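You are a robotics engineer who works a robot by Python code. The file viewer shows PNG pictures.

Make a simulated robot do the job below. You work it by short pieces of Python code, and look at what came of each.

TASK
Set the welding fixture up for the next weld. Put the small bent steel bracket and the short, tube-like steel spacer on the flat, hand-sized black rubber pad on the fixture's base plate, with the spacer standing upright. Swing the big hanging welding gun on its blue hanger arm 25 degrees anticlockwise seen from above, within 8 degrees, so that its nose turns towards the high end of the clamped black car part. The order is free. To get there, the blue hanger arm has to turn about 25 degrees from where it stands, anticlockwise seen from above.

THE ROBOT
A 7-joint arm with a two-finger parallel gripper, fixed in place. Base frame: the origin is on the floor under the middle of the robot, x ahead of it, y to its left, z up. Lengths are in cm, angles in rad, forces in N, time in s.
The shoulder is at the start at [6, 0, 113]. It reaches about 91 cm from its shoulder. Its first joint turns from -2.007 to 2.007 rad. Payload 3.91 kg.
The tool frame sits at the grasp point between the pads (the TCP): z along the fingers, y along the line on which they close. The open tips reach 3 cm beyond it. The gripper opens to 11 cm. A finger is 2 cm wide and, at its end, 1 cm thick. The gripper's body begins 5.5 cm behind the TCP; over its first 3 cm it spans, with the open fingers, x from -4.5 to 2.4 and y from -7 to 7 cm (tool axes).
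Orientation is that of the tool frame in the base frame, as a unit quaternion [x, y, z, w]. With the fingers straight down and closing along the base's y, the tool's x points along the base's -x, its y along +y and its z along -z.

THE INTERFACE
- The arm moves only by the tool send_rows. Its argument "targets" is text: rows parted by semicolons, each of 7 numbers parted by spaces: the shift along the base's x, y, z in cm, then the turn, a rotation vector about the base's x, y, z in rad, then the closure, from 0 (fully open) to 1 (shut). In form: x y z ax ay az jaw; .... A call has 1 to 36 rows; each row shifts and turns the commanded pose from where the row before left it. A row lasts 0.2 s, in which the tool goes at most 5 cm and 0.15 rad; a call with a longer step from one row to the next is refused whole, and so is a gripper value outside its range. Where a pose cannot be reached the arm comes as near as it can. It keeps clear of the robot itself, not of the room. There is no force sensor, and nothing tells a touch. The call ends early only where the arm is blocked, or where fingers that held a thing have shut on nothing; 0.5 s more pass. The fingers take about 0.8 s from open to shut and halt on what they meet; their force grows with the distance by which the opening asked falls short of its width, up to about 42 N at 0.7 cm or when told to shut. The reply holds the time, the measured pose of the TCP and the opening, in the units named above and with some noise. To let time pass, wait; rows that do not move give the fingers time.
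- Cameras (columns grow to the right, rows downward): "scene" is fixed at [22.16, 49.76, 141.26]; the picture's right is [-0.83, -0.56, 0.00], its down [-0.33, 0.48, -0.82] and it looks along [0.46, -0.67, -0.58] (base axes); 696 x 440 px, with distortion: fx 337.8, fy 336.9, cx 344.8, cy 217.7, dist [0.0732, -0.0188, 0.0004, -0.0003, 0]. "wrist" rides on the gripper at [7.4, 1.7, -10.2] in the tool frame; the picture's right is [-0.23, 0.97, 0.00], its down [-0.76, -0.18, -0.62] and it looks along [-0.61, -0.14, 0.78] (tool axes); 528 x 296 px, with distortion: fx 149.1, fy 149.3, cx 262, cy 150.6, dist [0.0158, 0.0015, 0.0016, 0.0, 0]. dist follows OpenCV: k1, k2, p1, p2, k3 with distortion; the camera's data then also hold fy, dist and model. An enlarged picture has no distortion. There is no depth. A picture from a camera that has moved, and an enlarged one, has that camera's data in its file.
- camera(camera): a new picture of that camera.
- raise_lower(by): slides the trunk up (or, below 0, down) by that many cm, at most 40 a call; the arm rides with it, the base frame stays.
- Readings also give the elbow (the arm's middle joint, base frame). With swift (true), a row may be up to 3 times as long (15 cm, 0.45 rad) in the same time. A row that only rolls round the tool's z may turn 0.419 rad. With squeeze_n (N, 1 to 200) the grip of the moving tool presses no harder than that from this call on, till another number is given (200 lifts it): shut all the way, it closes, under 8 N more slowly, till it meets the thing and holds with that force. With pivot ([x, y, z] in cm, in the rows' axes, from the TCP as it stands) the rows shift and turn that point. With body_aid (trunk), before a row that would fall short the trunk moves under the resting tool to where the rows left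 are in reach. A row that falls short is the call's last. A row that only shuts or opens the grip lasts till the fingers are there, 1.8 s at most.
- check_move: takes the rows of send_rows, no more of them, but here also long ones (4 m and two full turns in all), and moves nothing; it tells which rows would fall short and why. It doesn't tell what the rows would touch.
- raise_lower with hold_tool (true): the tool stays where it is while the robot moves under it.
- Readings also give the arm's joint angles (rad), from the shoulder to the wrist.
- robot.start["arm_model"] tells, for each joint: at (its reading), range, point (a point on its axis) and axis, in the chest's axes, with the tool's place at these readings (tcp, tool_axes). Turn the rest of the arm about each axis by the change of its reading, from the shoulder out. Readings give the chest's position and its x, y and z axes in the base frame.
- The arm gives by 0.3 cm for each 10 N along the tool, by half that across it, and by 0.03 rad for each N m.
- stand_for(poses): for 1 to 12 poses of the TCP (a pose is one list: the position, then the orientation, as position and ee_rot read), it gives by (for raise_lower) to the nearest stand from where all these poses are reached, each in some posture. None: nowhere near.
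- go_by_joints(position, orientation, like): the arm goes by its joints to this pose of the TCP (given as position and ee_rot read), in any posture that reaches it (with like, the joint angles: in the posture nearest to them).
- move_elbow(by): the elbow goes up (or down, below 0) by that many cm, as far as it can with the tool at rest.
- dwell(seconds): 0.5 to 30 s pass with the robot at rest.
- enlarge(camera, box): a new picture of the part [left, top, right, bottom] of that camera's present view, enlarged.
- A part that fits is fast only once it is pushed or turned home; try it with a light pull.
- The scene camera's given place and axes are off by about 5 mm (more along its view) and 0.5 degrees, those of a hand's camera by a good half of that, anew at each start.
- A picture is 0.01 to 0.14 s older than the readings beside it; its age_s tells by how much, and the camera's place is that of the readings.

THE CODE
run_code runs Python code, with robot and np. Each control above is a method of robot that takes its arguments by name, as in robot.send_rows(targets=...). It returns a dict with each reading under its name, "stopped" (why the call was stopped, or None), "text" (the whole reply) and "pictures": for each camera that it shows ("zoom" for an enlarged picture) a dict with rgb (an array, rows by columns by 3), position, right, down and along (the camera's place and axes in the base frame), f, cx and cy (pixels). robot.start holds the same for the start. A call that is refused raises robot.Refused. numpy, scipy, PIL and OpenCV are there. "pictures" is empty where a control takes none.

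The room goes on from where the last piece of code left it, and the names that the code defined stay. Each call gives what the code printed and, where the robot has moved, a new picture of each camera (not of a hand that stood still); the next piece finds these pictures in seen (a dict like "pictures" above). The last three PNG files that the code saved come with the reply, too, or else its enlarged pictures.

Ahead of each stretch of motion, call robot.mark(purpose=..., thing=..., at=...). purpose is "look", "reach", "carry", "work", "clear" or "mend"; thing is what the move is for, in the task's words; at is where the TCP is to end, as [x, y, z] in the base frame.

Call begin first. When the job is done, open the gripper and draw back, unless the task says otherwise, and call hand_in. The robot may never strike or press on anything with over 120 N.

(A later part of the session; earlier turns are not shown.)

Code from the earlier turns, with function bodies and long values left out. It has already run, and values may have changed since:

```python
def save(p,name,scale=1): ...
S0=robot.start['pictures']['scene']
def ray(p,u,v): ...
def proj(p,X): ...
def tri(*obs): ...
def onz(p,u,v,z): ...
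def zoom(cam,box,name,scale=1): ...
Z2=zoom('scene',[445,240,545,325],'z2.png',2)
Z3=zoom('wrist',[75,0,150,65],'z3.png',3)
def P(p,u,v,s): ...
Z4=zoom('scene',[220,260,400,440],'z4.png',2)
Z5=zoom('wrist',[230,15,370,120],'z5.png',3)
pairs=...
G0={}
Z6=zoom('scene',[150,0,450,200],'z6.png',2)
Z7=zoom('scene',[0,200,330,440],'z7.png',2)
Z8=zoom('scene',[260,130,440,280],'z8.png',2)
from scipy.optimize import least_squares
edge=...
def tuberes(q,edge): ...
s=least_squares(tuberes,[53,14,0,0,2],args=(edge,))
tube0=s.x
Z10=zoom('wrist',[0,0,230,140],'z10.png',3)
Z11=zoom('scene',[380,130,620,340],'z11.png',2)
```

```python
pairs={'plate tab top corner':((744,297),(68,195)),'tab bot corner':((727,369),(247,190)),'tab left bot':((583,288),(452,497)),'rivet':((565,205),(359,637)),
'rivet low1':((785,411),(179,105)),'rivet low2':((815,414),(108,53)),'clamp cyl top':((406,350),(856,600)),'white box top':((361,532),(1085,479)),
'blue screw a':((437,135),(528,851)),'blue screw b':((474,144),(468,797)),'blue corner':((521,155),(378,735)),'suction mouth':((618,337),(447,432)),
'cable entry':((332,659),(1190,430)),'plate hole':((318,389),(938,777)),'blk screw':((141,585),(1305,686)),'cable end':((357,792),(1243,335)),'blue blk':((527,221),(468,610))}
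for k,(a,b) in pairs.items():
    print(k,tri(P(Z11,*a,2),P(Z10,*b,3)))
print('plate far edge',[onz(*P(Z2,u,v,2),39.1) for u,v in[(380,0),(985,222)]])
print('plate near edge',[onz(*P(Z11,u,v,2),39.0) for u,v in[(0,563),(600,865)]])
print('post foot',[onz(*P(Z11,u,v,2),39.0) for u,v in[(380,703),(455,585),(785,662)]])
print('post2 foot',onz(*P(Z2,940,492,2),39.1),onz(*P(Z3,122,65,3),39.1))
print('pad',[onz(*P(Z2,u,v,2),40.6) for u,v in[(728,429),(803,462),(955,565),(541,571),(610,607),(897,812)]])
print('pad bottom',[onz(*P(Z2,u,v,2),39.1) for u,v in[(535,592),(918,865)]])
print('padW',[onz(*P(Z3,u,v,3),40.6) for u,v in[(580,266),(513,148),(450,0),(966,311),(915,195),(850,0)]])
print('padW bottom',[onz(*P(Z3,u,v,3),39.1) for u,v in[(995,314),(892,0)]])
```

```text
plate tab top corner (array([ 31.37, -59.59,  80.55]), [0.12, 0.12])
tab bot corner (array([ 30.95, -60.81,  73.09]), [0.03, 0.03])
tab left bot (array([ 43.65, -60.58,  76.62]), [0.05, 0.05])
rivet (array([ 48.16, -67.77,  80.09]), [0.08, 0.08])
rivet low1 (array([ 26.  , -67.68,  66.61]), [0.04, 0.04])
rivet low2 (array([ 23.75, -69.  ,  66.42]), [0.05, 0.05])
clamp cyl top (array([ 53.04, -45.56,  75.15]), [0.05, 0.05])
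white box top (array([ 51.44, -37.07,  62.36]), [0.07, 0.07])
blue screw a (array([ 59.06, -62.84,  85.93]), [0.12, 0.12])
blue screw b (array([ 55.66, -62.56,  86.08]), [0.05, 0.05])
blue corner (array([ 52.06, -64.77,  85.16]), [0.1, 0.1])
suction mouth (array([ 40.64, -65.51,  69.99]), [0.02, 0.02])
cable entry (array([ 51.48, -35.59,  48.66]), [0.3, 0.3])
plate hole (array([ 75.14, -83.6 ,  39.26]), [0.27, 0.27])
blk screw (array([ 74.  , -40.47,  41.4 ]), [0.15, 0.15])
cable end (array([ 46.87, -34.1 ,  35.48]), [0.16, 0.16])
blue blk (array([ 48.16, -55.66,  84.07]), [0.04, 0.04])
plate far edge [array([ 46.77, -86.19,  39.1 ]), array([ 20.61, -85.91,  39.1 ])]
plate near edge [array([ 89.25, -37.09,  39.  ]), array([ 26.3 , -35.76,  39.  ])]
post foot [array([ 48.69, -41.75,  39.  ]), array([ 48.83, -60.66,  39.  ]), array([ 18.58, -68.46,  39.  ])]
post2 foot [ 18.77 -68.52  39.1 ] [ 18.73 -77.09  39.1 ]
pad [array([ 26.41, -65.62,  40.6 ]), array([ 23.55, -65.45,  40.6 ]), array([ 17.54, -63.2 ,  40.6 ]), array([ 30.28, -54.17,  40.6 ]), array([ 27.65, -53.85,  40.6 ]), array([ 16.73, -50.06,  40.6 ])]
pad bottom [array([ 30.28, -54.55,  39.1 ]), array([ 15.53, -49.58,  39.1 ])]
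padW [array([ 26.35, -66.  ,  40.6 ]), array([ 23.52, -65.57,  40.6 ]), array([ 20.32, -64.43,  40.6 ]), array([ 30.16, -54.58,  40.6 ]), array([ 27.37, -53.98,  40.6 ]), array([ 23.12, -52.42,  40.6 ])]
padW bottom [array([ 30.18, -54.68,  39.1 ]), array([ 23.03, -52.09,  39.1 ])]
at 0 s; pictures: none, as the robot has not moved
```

```python
from scipy.spatial.transform import Rotation as Ro, Slerp
from scipy.interpolate import CubicSpline, PchipInterpolator
AM=robot.start['arm_model']
def fk(q,chest=(0,0,112.9)):
    R=np.eye(3);t=np.zeros(3);pts=[]
    for i in range(7):
        a=np.array(AM['axis'][i]);a/=np.linalg.norm(a);p=np.array(AM['point'][i])
        pts.append(R@p+t+chest)
        Ri=Ro.from_rotvec(a*(q[i]-AM['at'][i])).as_matrix()
        t=t+R@(p-Ri@p);R=R@Ri
    return R@np.array(AM['tcp'])+t+chest,R@np.array(AM['tool_axes']).T,np.array(pts)
def ori(az,pitch,cam_top):
    az=np.radians(az);p=np.radians(pitch)
    z=np.array([np.cos(az)*np.cos(p),np.sin(az)*np.cos(p),-np.sin(p)])
    y=np.array([-np.sin(az),np.cos(az),0.])*(-1 if cam_top else 1)
    return Ro.from_matrix(np.stack([np.cross(y,z),y,z],1))
def rows_from(poses,p0,r0):
    out=[];p=np.array(p0,float);r=r0
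    for (pp,rr,j) in poses:
        d=np.array(pp)-p;w=(rr*r.inv()).as_rotvec()
        out.append('%.3f %.3f %.3f %.4f %.4f %.4f %.3f'%(*d,*w,j));p=np.array(pp,float);r=rr
    return '; '.join(out)
def steps(poses,p0,r0):
    ps=[np.array(p0)]+[np.array(x[0]) for x in poses];rs=[r0]+[x[1] for x in poses]
    return round(max(np.linalg.norm(a-b) for a,b in zip(ps,ps[1:])),2),round(max((a*b.inv()).magnitude() for a,b in zip(rs,rs[1:])),3)
def ease(n,a=0.25):
    t=np.arange(1,n+1)/n;v=1/(1-a)
    return np.where(t<a,v*t*t/(2*a),np.where(t>1-a,1-v*(1-t)**2/(2*a),v*(t-a/2)))
def bez(pts,s):
    pts=[np.array(p,float) for p in pts]
    while len(pts)>1: pts=[a*(1-s)+b*s for a,b in zip(pts,pts[1:])]
    return pts[0]
def seg(pts,r0,r1,j0,j1,n):
    sl=Slerp([0,1],Ro.concatenate([r0,r1]))
    return [(bez(pts,s),sl(min(s,1)),j0+(j1-j0)*s) for s in ease(n)]
cp=np.array([53.7,2.75,119.5]);cr=Ro.from_quat([0,1,0,0])
def tube_at(z): return np.array([tube0[0]+tube0[2]*(z-100),tube0[1]+tube0[3]*(z-100),z])
for zz,pit in[(110,10),(100,10),(92,10),(110,20),(120,15)]:
    r1=ori(10,pit,False);g=tube_at(zz);pre=g-r1.apply([0,0,7.5])
    ps=seg([cp,[44,2.7,(zz+119)/2],pre+[-3,-3,1],pre],cr,r1,0,0,16)
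    print(zz,pit,steps(ps,cp,cr),robot.check_move(targets=rows_from(ps+[(g,r1,0)],cp,cr))['text'])
print([onz(*P(Z7,u,v,2),z) for u,v,z in [(660,222,91),(805,316,91)]])
```

```text
110 10 (np.float64(1.98), 0.117) would fall short: row 10, 11, 12, 13, 14, 15, 16, 17 (row 10: joint 4 at its end (1 is at the shoulder); short by 1.0 cm and 0.087 rad; another posture of the arm reaches the last pose; with body_aid the robot looks for a place from which the rows are in reach)
100 10 (np.float64(2.76), 0.117) would fall short: row 9, 10, 11, 12, 13, 14, 15, 16, 17 (row 9: joint 4 at its end (1 is at the shoulder); short by 1.9 cm and 0.105 rad; another posture of the arm reaches the last pose; with body_aid the robot looks for a place from which the rows are in reach)
92 10 (np.float64(3.55), 0.117) would fall short: row 8, 9, 10, 11, 12, 13, 14, 15, 16, 17 (row 8: joint 4 at its end (1 is at the shoulder); short by 1.0 cm and 0.035 rad; another posture of the arm reaches the last pose; with body_aid the robot looks for a place from which the rows are in reach)
110 20 (np.float64(1.91), 0.103) would fall short: row 12, 13, 14, 15, 16, 17 (row 12: joint 4 at its end (1 is at the shoulder); short by 1.3 cm and 0.122 rad; another posture of the arm reaches the last pose; with body_aid the robot looks for a place from which the rows are in reach)
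120 15 (np.float64(1.76), 0.11) every row is in reach
[array([84.06, 24.98, 91.  ]), array([70.91, 25.04, 91.  ])]
at 0 s; pictures: scene, wrist
```

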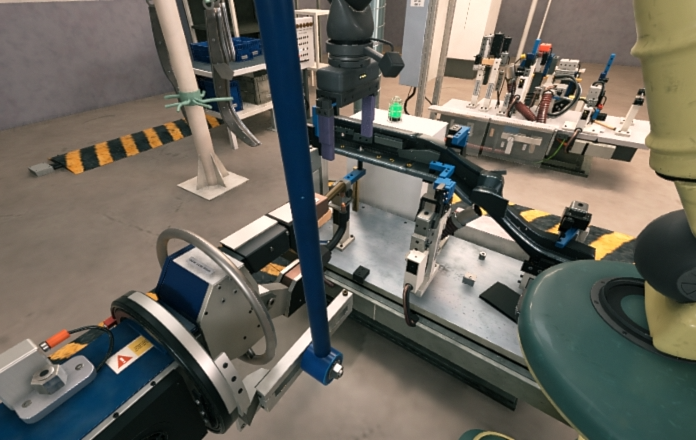

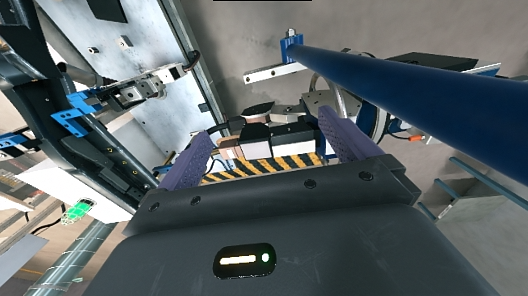

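```python
def box(x0,x1,y0,y1,z0,z1,st=0.7):
    g=[np.linspace(a,b,max(2,int((b-a)/st)+1)) for a,b in((x0,x1),(y0,y1),(z0,z1))]
    return np.stack(np.meshgrid(*g),-1).reshape(-1,3)
def hand(j):
    h=5.5*(1-j)
    return {'fing':np.vstack([box(-1,1,h,h+1,0,3),box(-1,1,-h-1,-h,0,3),box(-1.2,1.2,h,h+1.5,-5.5,0),box(-1.2,1.2,-h-1.5,-h,-5.5,0)]),
      'body':box(-4.5,2.4,-7,7,-11,-5.5),'cam':box(6,10.5,-0.4,4.2,-13.8,-9),'wrist':box(-5,5,-5,5,-25,-11,1.2)}
def tube_clear(ps):
    res={}
    for p,r,j in ps:
        for k,v in hand(j).items():
            w=r.apply(v)+p;c=np.stack([tube0[0]+tube0[2]*(w[:,2]-100),tube0[1]+tube0[3]*(w[:,2]-100)],1)
            res[k]=min(res.get(k,99),round(float(np.linalg.norm(w[:,:2]-c,axis=1).min()-2.05),1))
    return res
for zz,pit in[(126,5),(130,0),(133,-5),(136,-10)]:
    r1=ori(8,pit,False);g=tube_at(zz);pre=g-r1.apply([0,0,7.])
    ps=seg([cp,[48,2.7,(zz+119)/2],pre+[-4,-5,0],pre],cr,r1,0,0,16)
    print(zz,pit,steps(ps,cp,cr),tube_clear(ps),robot.check_move(targets=rows_from(ps+[(g,r1,0)],cp,cr))['text'])
```

```text
126 5 (np.float64(1.72), 0.124) {'fing': 3.2, 'body': 4.1, 'cam': 9.6, 'wrist': 6.9} every row is in reach
130 0 (np.float64(1.94), 0.131) {'fing': 3.2, 'body': 4.2, 'cam': 9.6, 'wrist': 7.0} every row is in reach
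133 -5 (np.float64(2.15), 0.139) {'fing': 3.1, 'body': 4.3, 'cam': 9.6, 'wrist': 7.0} every row is in reach
136 -10 (np.float64(2.39), 0.146) {'fing': 3.0, 'body': 4.4, 'cam': 9.6, 'wrist': 7.1} every row is in reach
at 0 s; pictures: scene, wrist
```

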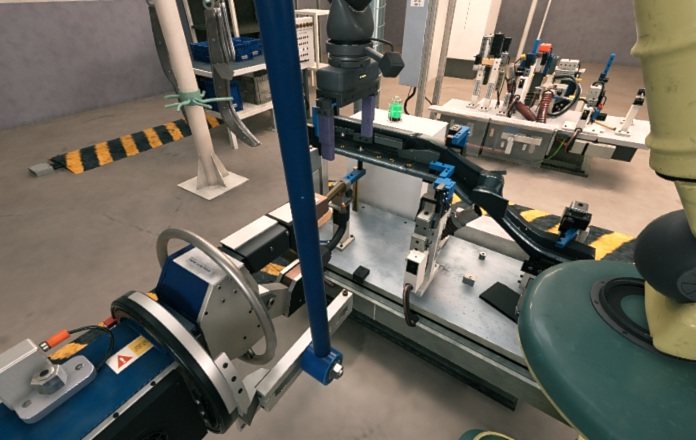

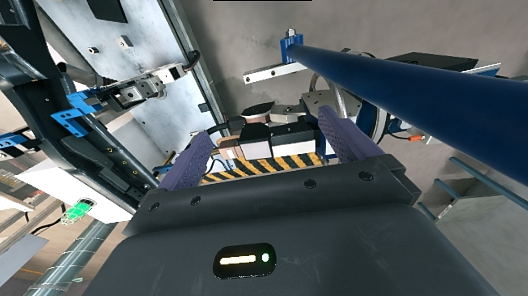

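```python
def go(ps,**kw):
    global cp,cr,cj,last
    last=robot.send_rows(targets=rows_from(ps,cp,cr),**kw)
    cp,cr,cj=np.array(ps[-1][0],float),ps[-1][1],ps[-1][2]
    print(last['text']);print('stopped',last['stopped'],'| err',(np.array(last['position'])-cp).round(2),(Ro.from_quat(last['ee_rot'])*cr.inv()).as_rotvec().round(3))
    return last
Rg=Ro.from_rotvec([-0.062,0,0])*ori(8,0,False);g=tube_at(130);pre=g-Rg.apply([0,0,7.])
ps=seg([cp,[48,2.7,124.5],pre+[-4,-5,0],pre],cr,Rg,0,0,16)
print(steps(ps,cp,cr),tube_clear(ps));c=robot.check_move(targets=rows_from(ps,cp,cr))['text'];print(c)
assert 'every row' in c
robot.mark(purpose='reach',thing='blue hanger arm of the welding gun',at=[float(x) for x in g])
go(ps)
W1=robot.camera(camera='wrist')['pictures']['wrist'];save(W1,'w1.png',3)
```

```text
(np.float64(1.95), 0.131) {'fing': 3.3, 'body': 4.1, 'cam': 9.6, 'wrist': 6.9}
every row is in reach
clock: 4.5
position: [46.26, 15.94, 130.23]
ee_rot: [-0.07, 0.708, 0.026, 0.703]
opening: 11.01
joint angles: [0.398, -0.108, 0.918, 2.515, 0.496, -0.894, -0.29]
elbow: [5.61, 3.56, 152.09]
joints allow a turn about the tool's z of: [3.316, -2.269]
trunk travel left (down, up): [-71.5, 27.5]
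chest position: [-0.01, 0.01, 112.89]
chest axes: [[1.0, 0.0, 0.0], [0.0, 1.0, 0.0], [0.0, 0.0, 1.0]]
stopped None | err [-0.2  -0.06  0.17] [-0.001  0.003 -0.004]
at 4 s; pictures: scene, wrist, w1.png
```

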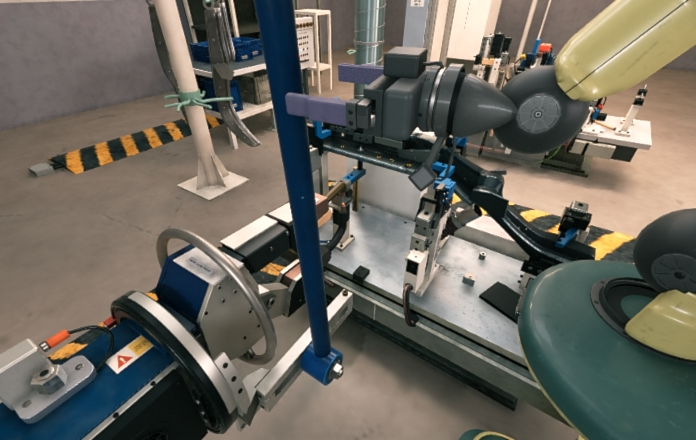

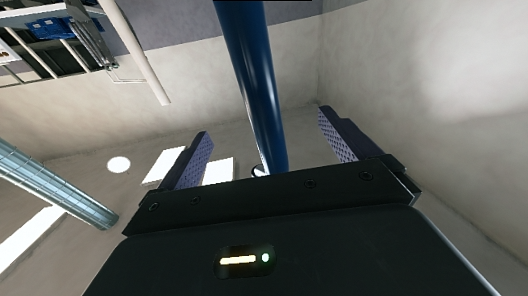

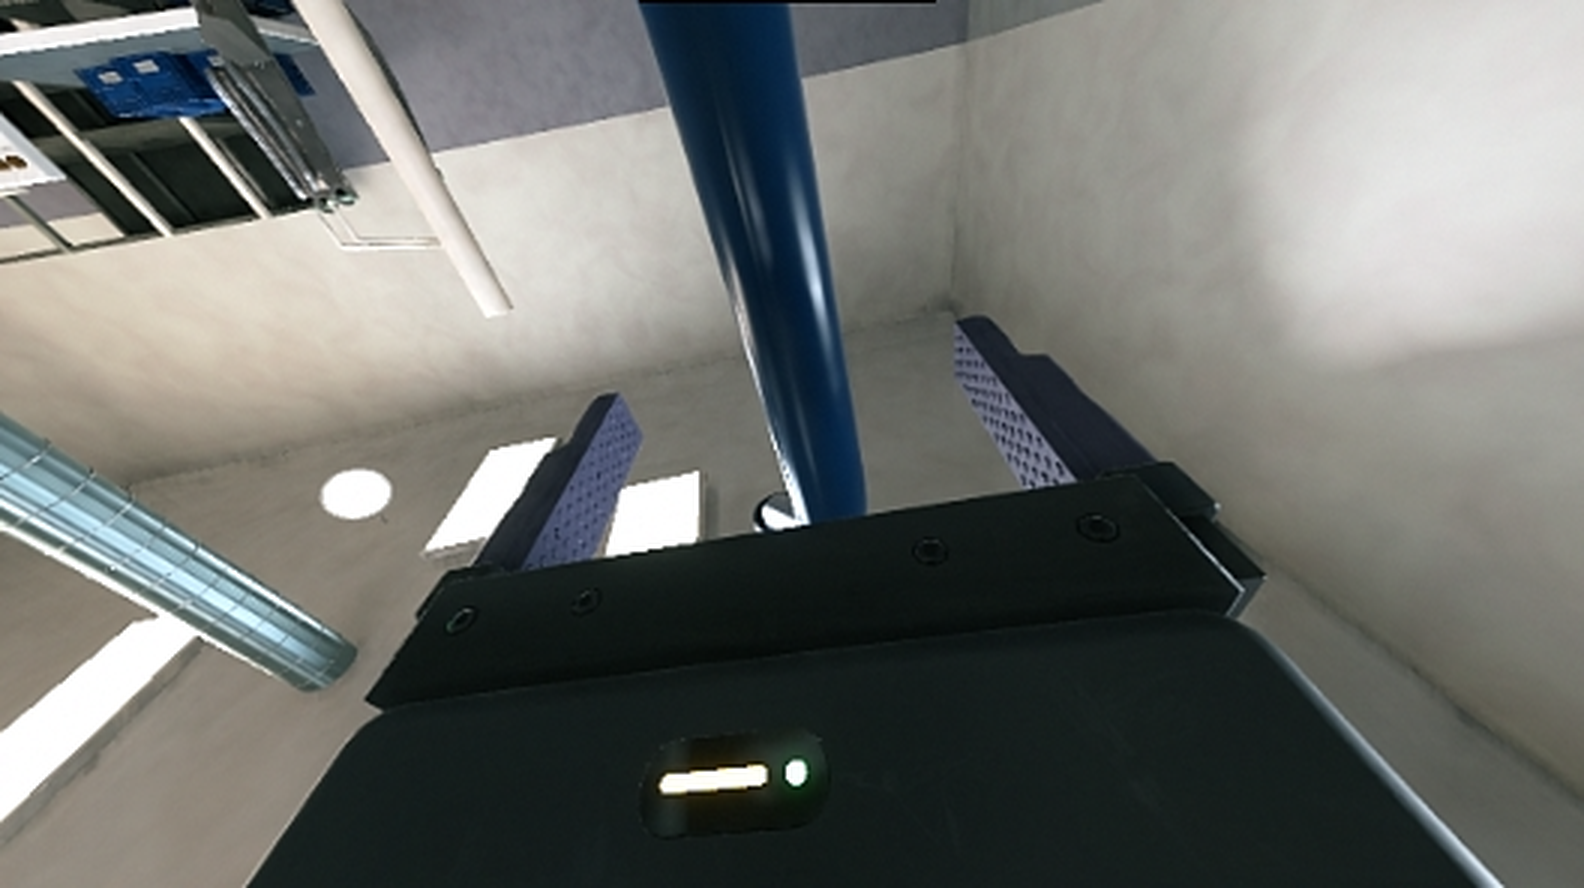

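```python
Z12=zoom('wrist',[225,130,315,185],'z12.png',3)
for u,v in [(640,3),(790,5),(863,500),(800,510)]: print(tuberes(tube0,[P(W1,u,v,3)]))
```

```text
[np.float64(-0.1835430862744214)]
[np.float64(0.06261342011039916)]
[np.float64(-0.32182045845510876)]
[np.float64(-0.3210688746115915)]
at 4 s; pictures: z12.png
```

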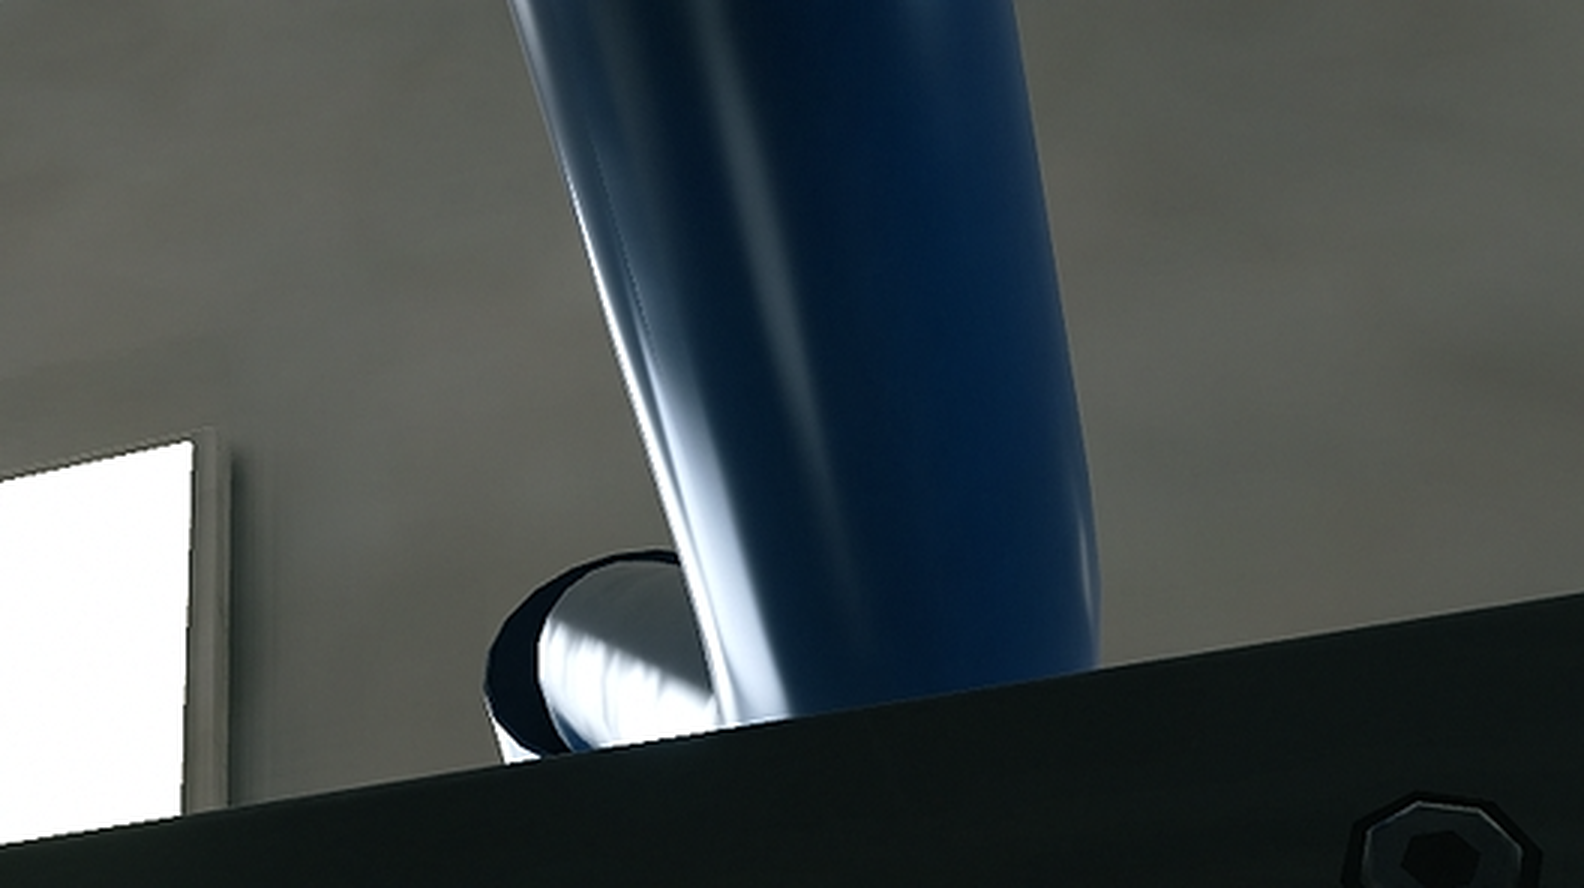

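```python
def onx(p,u,v,x):
    o,d=ray(p,u,v);return (o+d*(x-o[0])/d[0]).round(2)
def ony(p,u,v,y):
    o,d=ray(p,u,v);return (o+d*(y-o[1])/d[1]).round(2)
for x in (66,70,74,77):
    print(x,[onx(*P(Z12,u,v,3),x) for u,v in[(645,665),(540,660),(485,690),(650,550)]])
print('electrode',[onx(*P(Z8,656,432,2),x) for x in (76,77,78)])
print('plate top corner',onx(*P(Z7,805,316,2),69.7),onx(*P(Z7,918,242,2),69.7))
zt=onx(*P(Z7,805,316,2),69.7)[2]
print('far plate',onz(*P(Z7,640,212,2),zt))
```

```text
66 [array([ 66.  ,  14.34, 152.53]), array([ 66.  ,  12.61, 151.88]), array([ 66.  ,  11.55, 152.3 ]), array([ 66.  ,  14.88, 149.93])]
70 [array([ 70.  ,  14.15, 156.49]), array([ 70.  ,  12.19, 155.76]), array([ 70.  ,  10.99, 156.24]), array([ 70.  ,  14.77, 153.55])]
74 [array([ 74.  ,  13.96, 160.46]), array([ 74.  ,  11.77, 159.64]), array([ 74.  ,  10.43, 160.17]), array([ 74.  ,  14.65, 157.17])]
77 [array([ 77.  ,  13.82, 163.44]), array([ 77.  ,  11.45, 162.55]), array([ 77.  ,  10.  , 163.12]), array([ 77.  ,  14.56, 159.89])]
electrode [array([ 76.  , -28.31,  79.92]), array([ 77.  , -29.76,  78.78]), array([ 78.  , -31.21,  77.64])]
plate top corner [69.7  25.65 92.25] [69.7  18.05 91.62]
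far plate [84.23 25.74 92.25]
at 4 s; pictures: none, as the robot has not moved
```

```python
ps=seg([cp,g],cr,Rg,0,0.45,6)+[(g,Rg,1.0)]
print(tube_clear(ps[:-1]))
go(ps,squeeze_n=30)
AX=np.array([77,13.8,0.])
def arc(a0,a1,n):
    out=[]
    for s in ease(n,0.35):
        Rz=Ro.from_rotvec([0,0,np.radians(a0+(a1-a0)*s)]);out.append((AX+Rz.apply(g-AX),Rz*Rg,1.0))
    return out
print(robot.check_move(targets=rows_from(arc(0,28,20),cp,cr))['text'])
```

```text
{'fing': 1.0, 'body': 3.4, 'cam': 7.0, 'wrist': 8.9}
clock: 7.4
position: [53.2, 17.19, 130.05]
ee_rot: [-0.071, 0.707, 0.027, 0.703]
opening: 4.06
joint angles: [0.367, 0.141, 0.922, 2.337, 0.51, -0.956, -0.49]
elbow: [14.35, 0.23, 150.82]
joints allow a turn about the tool's z of: [5.585, -2.618]
trunk travel left (down, up): [-71.5, 27.5]
chest position: [-0.02, 0.04, 112.9]
chest axes: [[1.0, 0.0, 0.0001], [0.0, 1.0, -0.0003], [-0.0001, 0.0003, 1.0]]
stopped None | err [-0.19  0.21  0.05] [-0.     0.001 -0.001]
every row is in reach
at 7 s; pictures: scene, wrist
```

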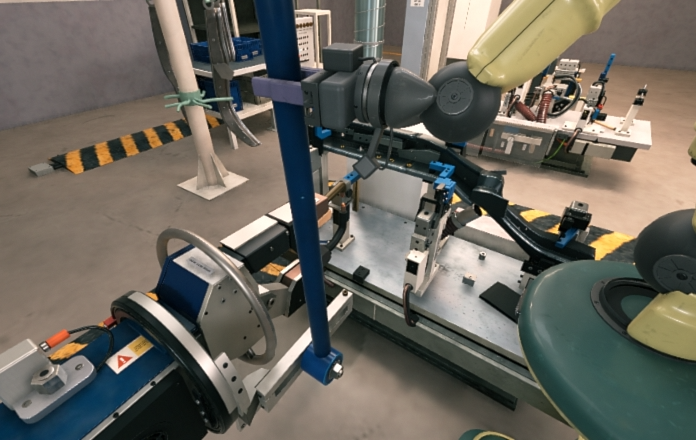

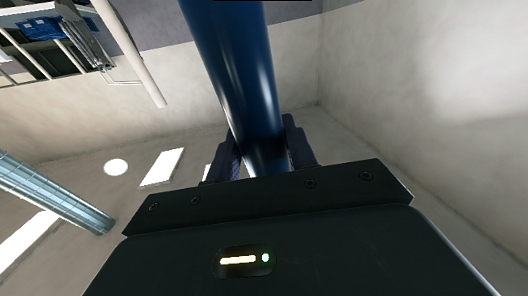

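```python
ps=arc(0,25.5,25)
robot.mark(purpose='work',thing='welding gun on its blue hanger arm',at=[float(x) for x in ps[-1][0]])
go(ps)
Z13=zoom('scene',[200,200,420,400],'z13.png',2)
```

```text
clock: 12.6
position: [54.13, 6.77, 130.03]
ee_rot: [-0.227, 0.672, 0.184, 0.68]
opening: 4.06
joint angles: [0.895, 0.162, 0.815, 2.306, -0.866, -0.956, 0.379]
elbow: [13.85, -5.03, 150.93]
joints allow a turn about the tool's z of: [5.585, -3.316]
trunk travel left (down, up): [-71.5, 27.5]
chest position: [-0.06, 0.2, 112.85]
chest axes: [[1.0, 0.0, 0.0007], [0.0, 1.0, -0.0008], [-0.0007, 0.0008, 1.0]]
stopped None | err [-0.19  0.27  0.03] [ 0.001 -0.002  0.006]
at 13 s; pictures: scene, wrist, z13.png
```

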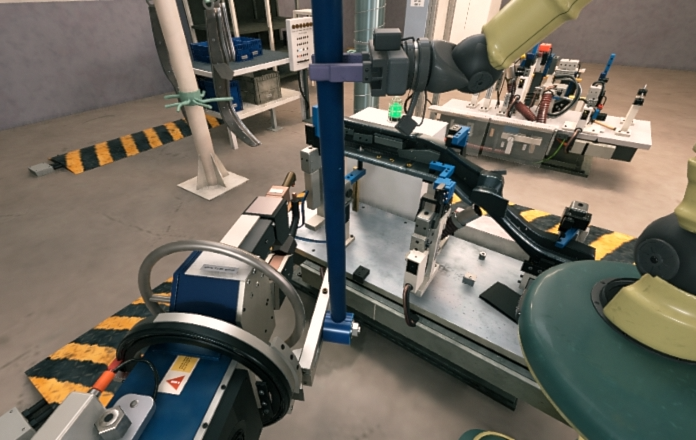

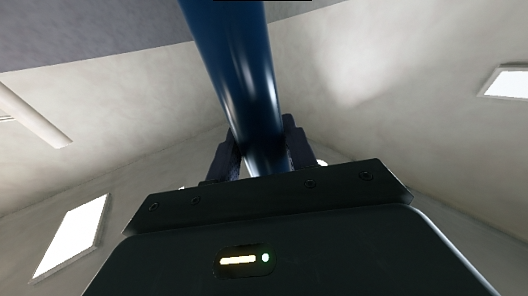

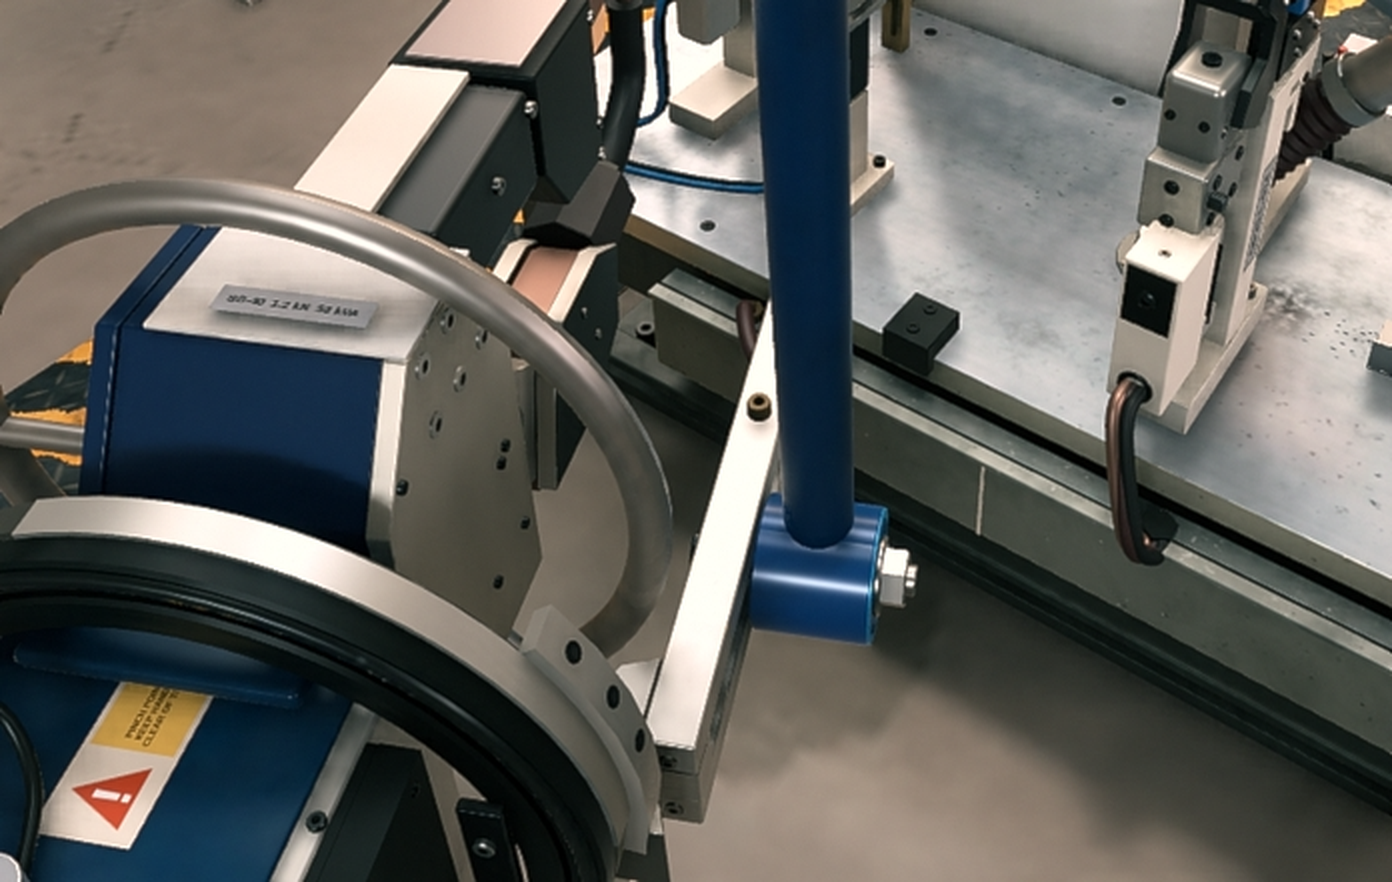

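```python
new={'scr1':(402,487),'scr2':(499,582),'scr3':(525,523),'scr4':(501,463),'stud end':(914,581),'blk':(555,488)}
def gunfit(Z,new):
    A=np.array([G0[k][:2] for k in new]);B=np.array([onz(*P(Z,*new[k],2),G0[k][2])[:2] for k in new])
    a=A-A.mean(0);b=B-B.mean(0);th=np.arctan2((a[:,0]*b[:,1]-a[:,1]*b[:,0]).sum(),(a*b).sum())
    R=np.array([[np.cos(th),-np.sin(th)],[np.sin(th),np.cos(th)]]);t=B.mean(0)-R@A.mean(0)
    print('turn',np.degrees(th),'axis',np.linalg.solve(np.eye(2)-R,t),'res',np.abs(A@R.T+t-B).max())
gunfit(Z13,new)
for top in (True,False):
  for pit in (35,45,55):
    poses=[list(p)+list(ori(az,pit,top).as_quat()) for p,az in[((36,-60,42.3),-88),((35.3,-76,42.2),-78),((19,-54,43.9),-90),((24,-59,43.9),-80)]]
    print(top,pit,robot.stand_for(poses=[[float(x) for x in p] for p in poses])['text'])
# car part front edge by epipolar match
wr=[(300,0),(312,70),(330,170),(358,270),(385,360),(412,410)]
for u,v in [(665,355),(700,395),(750,450),(790,492),(828,528)]:
    best=None
    for a,b in zip(wr,wr[1:]):
        for s in np.linspace(0,1,30):
            w=np.array(a)*(1-s)+np.array(b)*s;X,r=tri(P(Z11,u,v,2),P(Z10,*w,3))
            if best is None or r[0]<best[1]: best=(X,r[0])
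    print(best, ony(*P(Z11,u,v,2),-62))
```

```text
turn 25.023924618216313 axis [77.41024364 13.87077962] res 0.08137636778074864
True 35 by: -50.0
True 45 by: None
True 55 by: None
False 35 by: -50.0
False 45 by: None
False 55 by: None
(array([ 35.75, -60.1 ,  73.05]), 0.0) [ 35.99 -62.    71.87]
(array([ 32.8 , -66.37,  66.28]), 0.0) [ 32.4  -62.    69.11]
(array([ 27.81, -72.28,  58.4 ]), 0.0) [ 27.33 -62.    65.38]
(array([ 23.34, -62.19,  62.47]), 0.0) [ 23.34 -62.    62.6 ]
(array([ 19.67, -71.18,  53.38]), 0.33) [ 19.68 -62.    60.36]
at 13 s; pictures: scene, wrist
```

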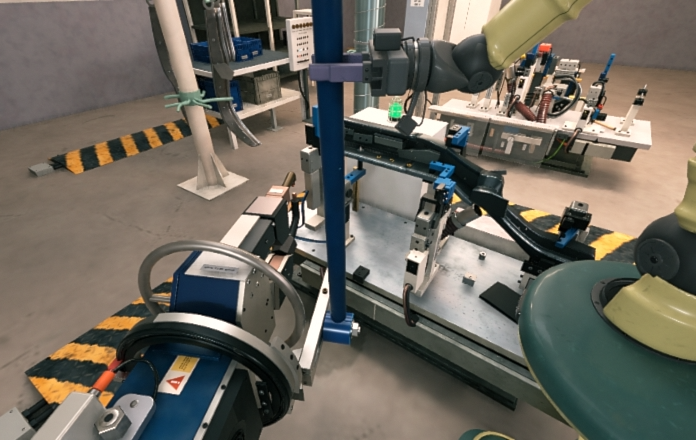

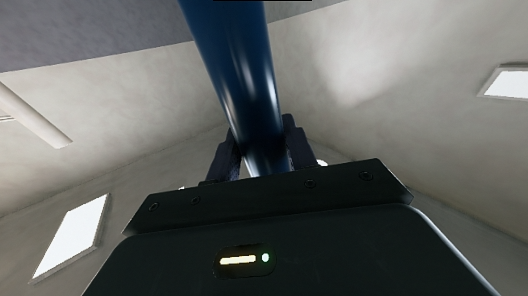

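```python
print('torso',[onz(S0,u,v,99) for u,v in[(518,320),(530,280),(570,261),(630,260),(560,410)]])
def orr(az,pitch,roll): return ori(az,pitch,False)*Ro.from_rotvec([0,0,np.radians(roll)])
roll0=np.degrees((ori(33.5,0,False).inv()*cr).as_rotvec());print(roll0)
def sweep(end,rollend,n,jaw,pit=35,az=-87):
    back=cp-cr.apply([0,0,1])*1.0
    pts=[cp,cp-cr.apply([0,0,14]),cp-cr.apply([0,0,14])+[0,-3,0],[56,-22,122],[44,-42,110],end]
    out=[]
    for s in ease(n,0.2):
        k=np.clip((s-0.10)/0.90,0,1);k=k*k/(0.2*2)/0.9 if k<0.2 else (k-0.1)/0.9
        base=orr(33.5+(az-33.5)*k,pit*k,rollend*k)*Ro.from_rotvec(np.radians(roll0)*(1-k))
        out.append((bez(pts,s),base,jaw))
    return out
# update the tube model to the swung pose
Rz=Ro.from_rotvec([0,0,np.radians(25.02)]);AX2=np.array([77.41,13.87,0])
if 'tube_old' not in globals():
    tube_old=tube0.copy()
    a=AX2+Rz.apply(np.array([tube0[0],tube0[1],0])-AX2);u=Rz.apply([tube0[2],tube0[3],0]);tube0=np.array([a[0],a[1],u[0],u[1],2.05])
for D in (54,):
  for rl in (180,-180):
    ps=sweep(np.array([35,-47,52+D]),rl,20,0.36)
    later=[((35.9,-59,42.3),-87),((35.5,-56,47),-87),((17,-52,47),-90),((17,-53,43.9),-90),((18,-48,49),-90),((33,-66,47),-75),((35.3,-76,42.2),-75),((33,-70,47),-75),((23.5,-56,43.9),-75),((22,-46,52),-75)]
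    L=[(np.array(p)+[0,0,D],ori(a,35,True),0.36) for p,a in later]
    print(D,rl,steps(ps,cp,cr),tube_clear(ps),robot.check_move(targets=rows_from(ps+L,cp,cr))['text'])
```

```text
torso [array([19.5 ,  7.75, 99.  ]), array([19.64, -2.12, 99.  ]), array([ 14.87, -11.19,  99.  ]), array([  6.49, -17.38,  99.  ]), array([12.89, 18.53, 99.  ])]
[-6.36212831e-15  4.94389941e-01 -3.51776722e+00]
54 180 (np.float64(5.29), 0.357) {'fing': 1.4, 'body': 4.0, 'cam': 7.5, 'wrist': 9.5} every row is in reach
54 -180 (np.float64(5.29), 0.275) {'fing': 1.4, 'body': 4.0, 'cam': 7.5, 'wrist': 9.5} every row is in reach
at 13 s; pictures: scene, wrist
```

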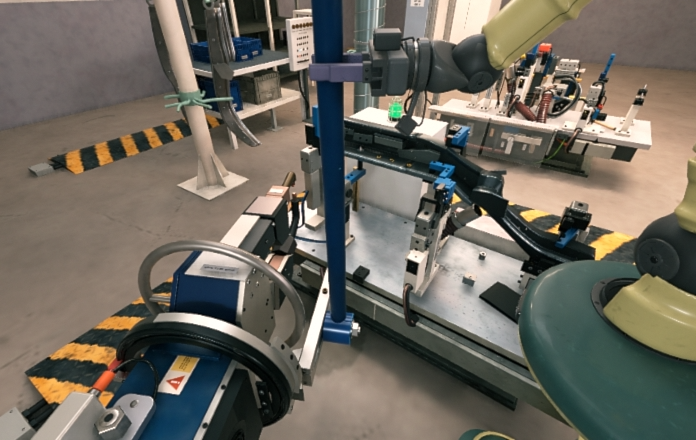

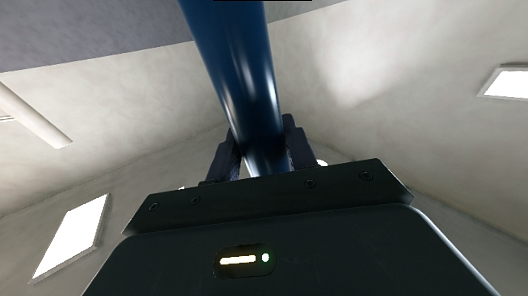

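```python
lo,hi=np.array(AM['range']).T
def ik(q,p,r,chest):
    q=np.array(q,float)
    for it in range(60):
        x,R,_=fk(q,chest);e=np.r_[(p-x)/30,(r*Ro.from_matrix(R).inv()).as_rotvec()]
        if np.linalg.norm(e)<1e-4: break
        J=np.zeros((6,7))
        for i in range(7):
            dq=q.copy();dq[i]+=1e-4;x2,R2,_=fk(dq,chest);J[:,i]=np.r_[(x2-x)/30,Ro.from_matrix(R2@R.T).as_rotvec()]/1e-4
        q=np.clip(q+0.7*J.T@np.linalg.solve(J@J.T+1e-3*np.eye(6),e),lo,hi)
    return q
Rb=ori(-87,35,True)
def sweep2(end,n,jaw):
    pts=[cp,cp-cr.apply([0,0,14]),cp-cr.apply([0,0,14])+[0,-3,0],[52,-22,118],[42,-40,108],end]
    sl=Slerp([0,1],Ro.concatenate([cr,Rb]));out=[]
    for s in ease(n,0.15):
        k=np.clip((s-0.07)/0.93,0,1);k=k*k/(0.2*2)/0.9 if k<0.2 else (k-0.1)/0.9
        out.append((bez(pts,s),sl(min(k,1)),jaw))
    return out
print((Rb*cr.inv()).magnitude())
ps=sweep2(np.array([35,-47,106.]),32,0.3)
print(steps(ps,cp,cr),tube_clear(ps),robot.check_move(targets=rows_from(ps[1::2]+L,cp,cr))['text'])
q=last['joint angles']
for i,(p,r,j) in enumerate(ps+L):
    q=ik(q,p,r,np.array([0,0,112.9]))
    if i%3==1 or i>31: print(p.round(0),r.apply([0,0,1]).round(2),q.round(2),fk(q)[2][3].round(0))
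```

```text
2.5759949249796206
(np.float64(3.02), 0.113) {'fing': 1.8, 'body': 3.7, 'cam': 7.3, 'wrist': 9.2} every row is in reach
[ 53.   6. 130.] [ 0.83  0.55 -0.01] [ 0.92  0.14  0.81  2.33 -0.89 -0.98  0.4 ] [ 13.  -5. 151.]
[ 50.   3. 130.] [ 0.83  0.55 -0.01] [ 1.03  0.04  0.75  2.41 -1.02 -1.11  0.5 ] [ 10.  -2. 152.]
[ 47.  -1. 129.] [ 0.82  0.56 -0.14] [ 1.13 -0.04  0.65  2.4  -1.3  -1.15  0.62] [  9.  -1. 152.]
[ 46.  -6. 127.] [ 0.76  0.51 -0.41] [ 1.2  -0.05  0.59  2.27 -1.69 -1.05  0.74] [  8.  -0. 152.]
[ 46. -11. 125.] [ 0.65  0.39 -0.65] [ 1.21  0.02  0.59  2.13 -2.09 -0.91  0.84] [  9.  -3. 152.]
[ 46. -18. 121.] [ 0.52  0.19 -0.83] [ 1.17  0.13  0.56  2.02 -2.53 -0.75  0.98] [ 11.  -7. 151.]
[ 45. -26. 116.] [ 0.38 -0.06 -0.92] [ 0.8   0.22  0.15  1.97 -2.86 -0.63  1.03] [ 15.  -8. 150.]
[ 43. -34. 112.] [ 0.25 -0.32 -0.91] [ 0.27  0.36 -0.55  1.97 -2.86 -0.46  0.8 ] [ 22.  -6. 148.]
[ 40. -41. 109.] [ 0.14 -0.57 -0.81] [ 0.16  0.55 -0.78  2.02 -2.86 -0.17  0.64] [ 28.  -6. 145.]
[ 36. -46. 106.] [ 0.06 -0.76 -0.64] [ 0.15  0.72 -0.89  2.09 -2.86  0.14  0.57] [ 33.  -7. 141.]
[ 35. -47. 106.] [ 0.04 -0.82 -0.57] [ 0.14  0.78 -0.93  2.11 -2.86  0.25  0.56] [ 34.  -7. 139.]
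[ 36. -59.  96.] [ 0.04 -0.82 -0.57] [ 0.51  1.05 -0.69  1.73 -2.86  0.27  0.55] [ 35. -19. 130.]
[ 36. -56. 101.] [ 0.04 -0.82 -0.57] [ 0.44  0.93 -0.74  1.85 -2.86  0.25  0.52] [ 35. -16. 134.]
[ 17 -52 101] [ 0.   -0.82 -0.57] [ 1.1   0.64 -0.2   2.27 -2.86  0.7   0.06] [ 17. -24. 142.]
[ 17. -53.  98.] [ 0.   -0.82 -0.57] [ 1.16  0.73 -0.15  2.24 -2.86  0.76  0.05] [ 17. -26. 139.]
[ 18 -48 103] [ 0.   -0.82 -0.57] [ 1.07  0.54 -0.16  2.39 -2.77  0.73  0.  ] [ 17. -21. 144.]
[ 33 -66 101] [ 0.21 -0.79 -0.57] [ 1.07  0.88 -0.11  1.59 -2.84  0.28 -0.13] [ 21. -29. 135.]
[ 35. -76.  96.] [ 0.21 -0.79 -0.57] [ 1.08  1.21 -0.21  1.01 -2.78  0.02 -0.12] [ 23. -34. 123.]
[ 33 -70 101] [ 0.21 -0.79 -0.57] [ 1.1   0.96 -0.12  1.41 -2.82  0.18 -0.16] [ 21. -30. 132.]
[ 24. -56.  98.] [ 0.21 -0.79 -0.57] [ 1.54  0.8   0.37  2.09 -2.86  0.72 -0.41] [  8. -30. 138.]
[ 22 -46 106] [ 0.21 -0.79 -0.57] [ 1.57  0.47  0.44  2.43 -2.8   0.73 -0.34] [  8. -21. 146.]
at 13 s; pictures: scene, wrist
```

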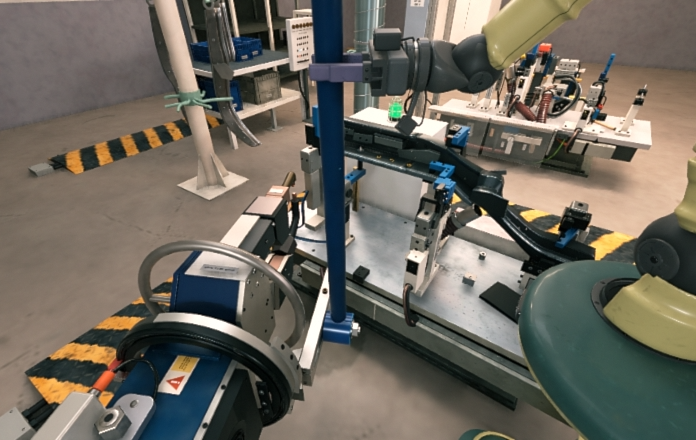

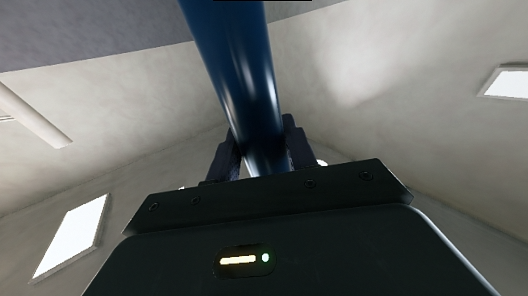

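```python
bk=cp-cr.apply([0,0,7.5])
psA=[(cp,cr,0.3)]+seg([cp,bk],cr,cr,0.3,0.3,5)
def sweep3(p0,end,n,jaw):
    pts=[p0,p0+[2,-14,0],[48,-40,116],end];out=[]
    for s,k in zip(ease(n,0.2),ease(n,0.08)):
        base=orr(33.5+(-87-33.5)*k,35*k,180*k)*Ro.from_rotvec(np.radians(roll0)*(1-k))
        out.append((bez(pts,s),base,jaw))
    return out
# uniform angular speed
ks=np.linspace(0,1,201);Rs=[orr(33.5+(-87-33.5)*k,35*k*k,180*k)*Ro.from_rotvec(np.radians(roll0)*(1-k)) for k in ks]
cum=np.r_[0,np.cumsum([(a*b.inv()).magnitude() for a,b in zip(Rs,Rs[1:])])];print(cum[-1])
def sweep3(p0,end,n,jaw):
    pts=[p0,p0+[2,-14,0],[48,-40,116],end];out=[]
    for s in ease(n,0.1):
        k=np.interp(s*cum[-1],cum,ks)
        out.append((bez(pts,s),orr(33.5+(-87-33.5)*k,35*k*k,180*k)*Ro.from_rotvec(np.radians(roll0)*(1-k)),jaw))
    return out
psB=sweep3(bk,np.array([35,-47,106.]),34,0.3)
print(steps(psB,bk,cr),tube_clear(psA+psB),robot.check_move(targets=rows_from([psA[-1]]+psB[1::2]+L,cp,cr)))
q=last['joint angles']
for i,(p,r,j) in enumerate(psA+psB+L):
    q=ik(q,p,r,np.array([0,0,112.9]))
    if i%3==0 or i>39: print(p.round(0),r.apply([0,0,1]).round(2),q.round(2),fk(q)[2][3].round(0),fk(q)[2][5].round(0))
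```

```text
4.215673179715368
(np.float64(2.15), 0.138) {'fing': 1.8, 'body': 3.5, 'cam': 7.0, 'wrist': 9.0} {'stopped': None, 'text': 'every row is in reach', 'every row is in reach': '', 'pictures': {}}
[ 54.   7. 130.] [ 0.83  0.55 -0.01] [ 0.89  0.16  0.81  2.3  -0.86 -0.95  0.38] [ 14.  -5. 151.] [ 37.  -5. 130.]
[ 50.   4. 130.] [ 0.83  0.55 -0.01] [ 1.    0.05  0.76  2.4  -0.98 -1.09  0.48] [ 11.  -3. 152.] [ 33.  -7. 130.]
[ 48.   2. 130.] [ 0.84  0.54 -0.01] [ 1.06 -0.    0.72  2.45 -1.05 -1.17  0.54] [  9.  -1. 152.] [ 31.  -9. 130.]
[ 48.  -1. 130.] [ 0.92  0.4  -0.01] [ 1.08 -0.03  0.7   2.48 -0.92 -1.12  0.75] [  9.  -0. 152.] [ 30.  -9. 130.]
[ 49.  -6. 129.] [ 0.98  0.19 -0.03] [ 1.1  -0.04  0.67  2.51 -0.74 -1.04  0.99] [  9.  -0. 152.] [ 29. -10. 129.]
[ 49. -11. 127.] [ 1.   -0.03 -0.06] [ 1.11 -0.    0.66  2.53 -0.52 -0.96  1.18] [  9.  -2. 152.] [ 28. -11. 129.]
[ 48. -17. 125.] [ 0.96 -0.25 -0.1 ] [ 1.12  0.06  0.65  2.52 -0.28 -0.91  1.33] [ 10.  -4. 152.] [ 29. -12. 127.]
[ 48. -23. 123.] [ 0.88 -0.44 -0.15] [ 1.13  0.15  0.64  2.5  -0.02 -0.89  1.46] [ 12.  -7. 151.] [ 29. -14. 126.]
[ 46. -29. 120.] [ 0.76 -0.61 -0.22] [ 1.13  0.25  0.62  2.45  0.22 -0.9   1.61] [ 13. -10. 150.] [ 31. -16. 124.]
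[ 45. -34. 117.] [ 0.62 -0.73 -0.29] [ 1.15  0.35  0.61  2.38  0.44 -0.91  1.77] [ 15. -14. 148.] [ 32. -19. 123.]
[ 43. -39. 114.] [ 0.45 -0.82 -0.37] [ 1.18  0.45  0.61  2.3   0.65 -0.92  1.94] [ 16. -17. 147.] [ 33. -22. 121.]
[ 40. -43. 110.] [ 0.27 -0.85 -0.45] [ 1.22  0.54  0.61  2.22  0.84 -0.94  2.13] [ 16. -21. 145.] [ 34. -25. 120.]
[ 37. -46. 107.] [ 0.11 -0.84 -0.54] [ 1.27  0.62  0.62  2.14  1.01 -0.95  2.32] [ 15. -23. 143.] [ 34. -29. 118.]
[ 35. -47. 106.] [ 0.04 -0.82 -0.57] [ 1.3   0.65  0.62  2.11  1.09 -0.95  2.41] [ 15. -24. 142.] [ 34. -30. 118.]
[ 36. -59.  96.] [ 0.04 -0.82 -0.57] [ 1.31  0.99  0.51  1.73  0.91 -0.86  2.34] [ 17. -33. 132.] [ 35. -42. 108.]
[ 36. -56. 101.] [ 0.04 -0.82 -0.57] [ 1.32  0.86  0.54  1.85  0.98 -0.87  2.33] [ 16. -30. 136.] [ 35. -39. 113.]
[ 17 -52 101] [ 0.   -0.82 -0.57] [ 1.68  0.7   0.52  2.27  0.57 -0.88  2.65] [  5. -27. 141.] [ 17. -35. 113.]
[ 17. -53.  98.] [ 0.   -0.82 -0.57] [ 1.68  0.79  0.5   2.24  0.52 -0.93  2.66] [  5. -30. 138.] [ 17. -36. 110.]
[ 18 -48 103] [ 0.   -0.82 -0.57] [ 1.66  0.61  0.56  2.39  0.63 -0.92  2.68] [  6. -25. 143.] [ 18. -31. 115.]
[ 33 -66 101] [ 0.21 -0.79 -0.57] [ 1.42  0.93  0.44  1.59  0.78 -0.47  2.22] [ 13. -33. 133.] [ 29. -50. 113.]
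[ 35. -76.  96.] [ 0.21 -0.79 -0.57] [ 1.2   1.2   0.05  1.01  1.35 -0.14  1.83] [ 20. -35. 124.] [ 31. -60. 108.]
[ 33 -70 101] [ 0.21 -0.79 -0.57] [ 1.28  0.96  0.18  1.41  0.79 -0.28  2.33] [ 16. -32. 132.] [ 29. -54. 113.]
[ 24. -56.  98.] [ 0.21 -0.79 -0.57] [ 1.67  0.85  0.55  2.09  0.36 -0.76  2.55] [  5. -31. 136.] [ 19. -40. 110.]
[ 22 -46 106] [ 0.21 -0.79 -0.57] [ 1.74  0.52  0.65  2.43  0.44 -0.77  2.65] [  5. -22. 145.] [ 18. -30. 118.]
at 13 s; pictures: scene, wrist
```

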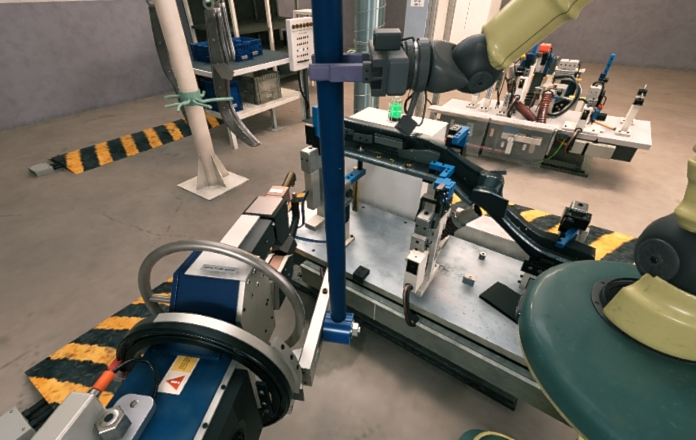

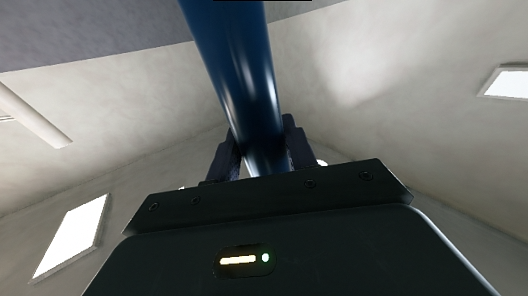

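```python
robot.mark(purpose='clear',thing='blue hanger arm of the welding gun',at=[float(x) for x in bk])
go(psA)
assert last['stopped'] is None and last['opening']>7
robot.mark(purpose='reach',thing='small bent steel bracket',at=[35.9,-57.8,42.3])
go(psB)
W2=robot.camera(camera='wrist')['pictures']['wrist'];save(W2,'w2.png',3)
Z14=zoom('scene',[200,200,420,400],'z14.png',2)
```

```text
clock: 14.4
position: [48.01, 2.36, 130.1]
ee_rot: [-0.225, 0.673, 0.182, 0.681]
opening: 7.69
joint angles: [1.045, -0.007, 0.7, 2.45, -1.051, -1.175, 0.532]
elbow: [9.26, -0.95, 151.87]
joints allow a turn about the tool's z of: [2.443, -3.491]
trunk travel left (down, up): [-71.5, 27.5]
chest position: [-0.06, 0.05, 112.98]
chest axes: [[1.0, 0.0, -0.0001], [0.0, 1.0, 0.0], [0.0001, 0.0, 1.0]]
stopped None | err [-0.06 -0.01  0.04] [ 0.001 -0.002 -0.001]
clock: 21.7
position: [34.94, -47.04, 106.22]
ee_rot: [0.644, -0.61, 0.335, 0.317]
opening: 7.69
joint angles: [1.285, 0.644, 0.607, 2.112, 1.087, -0.942, 2.419]
elbow: [15.41, -24.02, 142.09]
joints allow a turn about the tool's z of: [1.396, -6.283]
trunk travel left (down, up): [-71.5, 27.5]
chest position: [-0.01, 0.01, 113.0]
chest axes: [[1.0, 0.0, -0.0001], [0.0, 1.0, 0.0], [0.0001, 0.0, 1.0]]
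stopped None | err [-0.06 -0.04  0.22] [ 0.001 -0.     0.002]
at 22 s; pictures: scene, wrist, w2.png, z14.png
```

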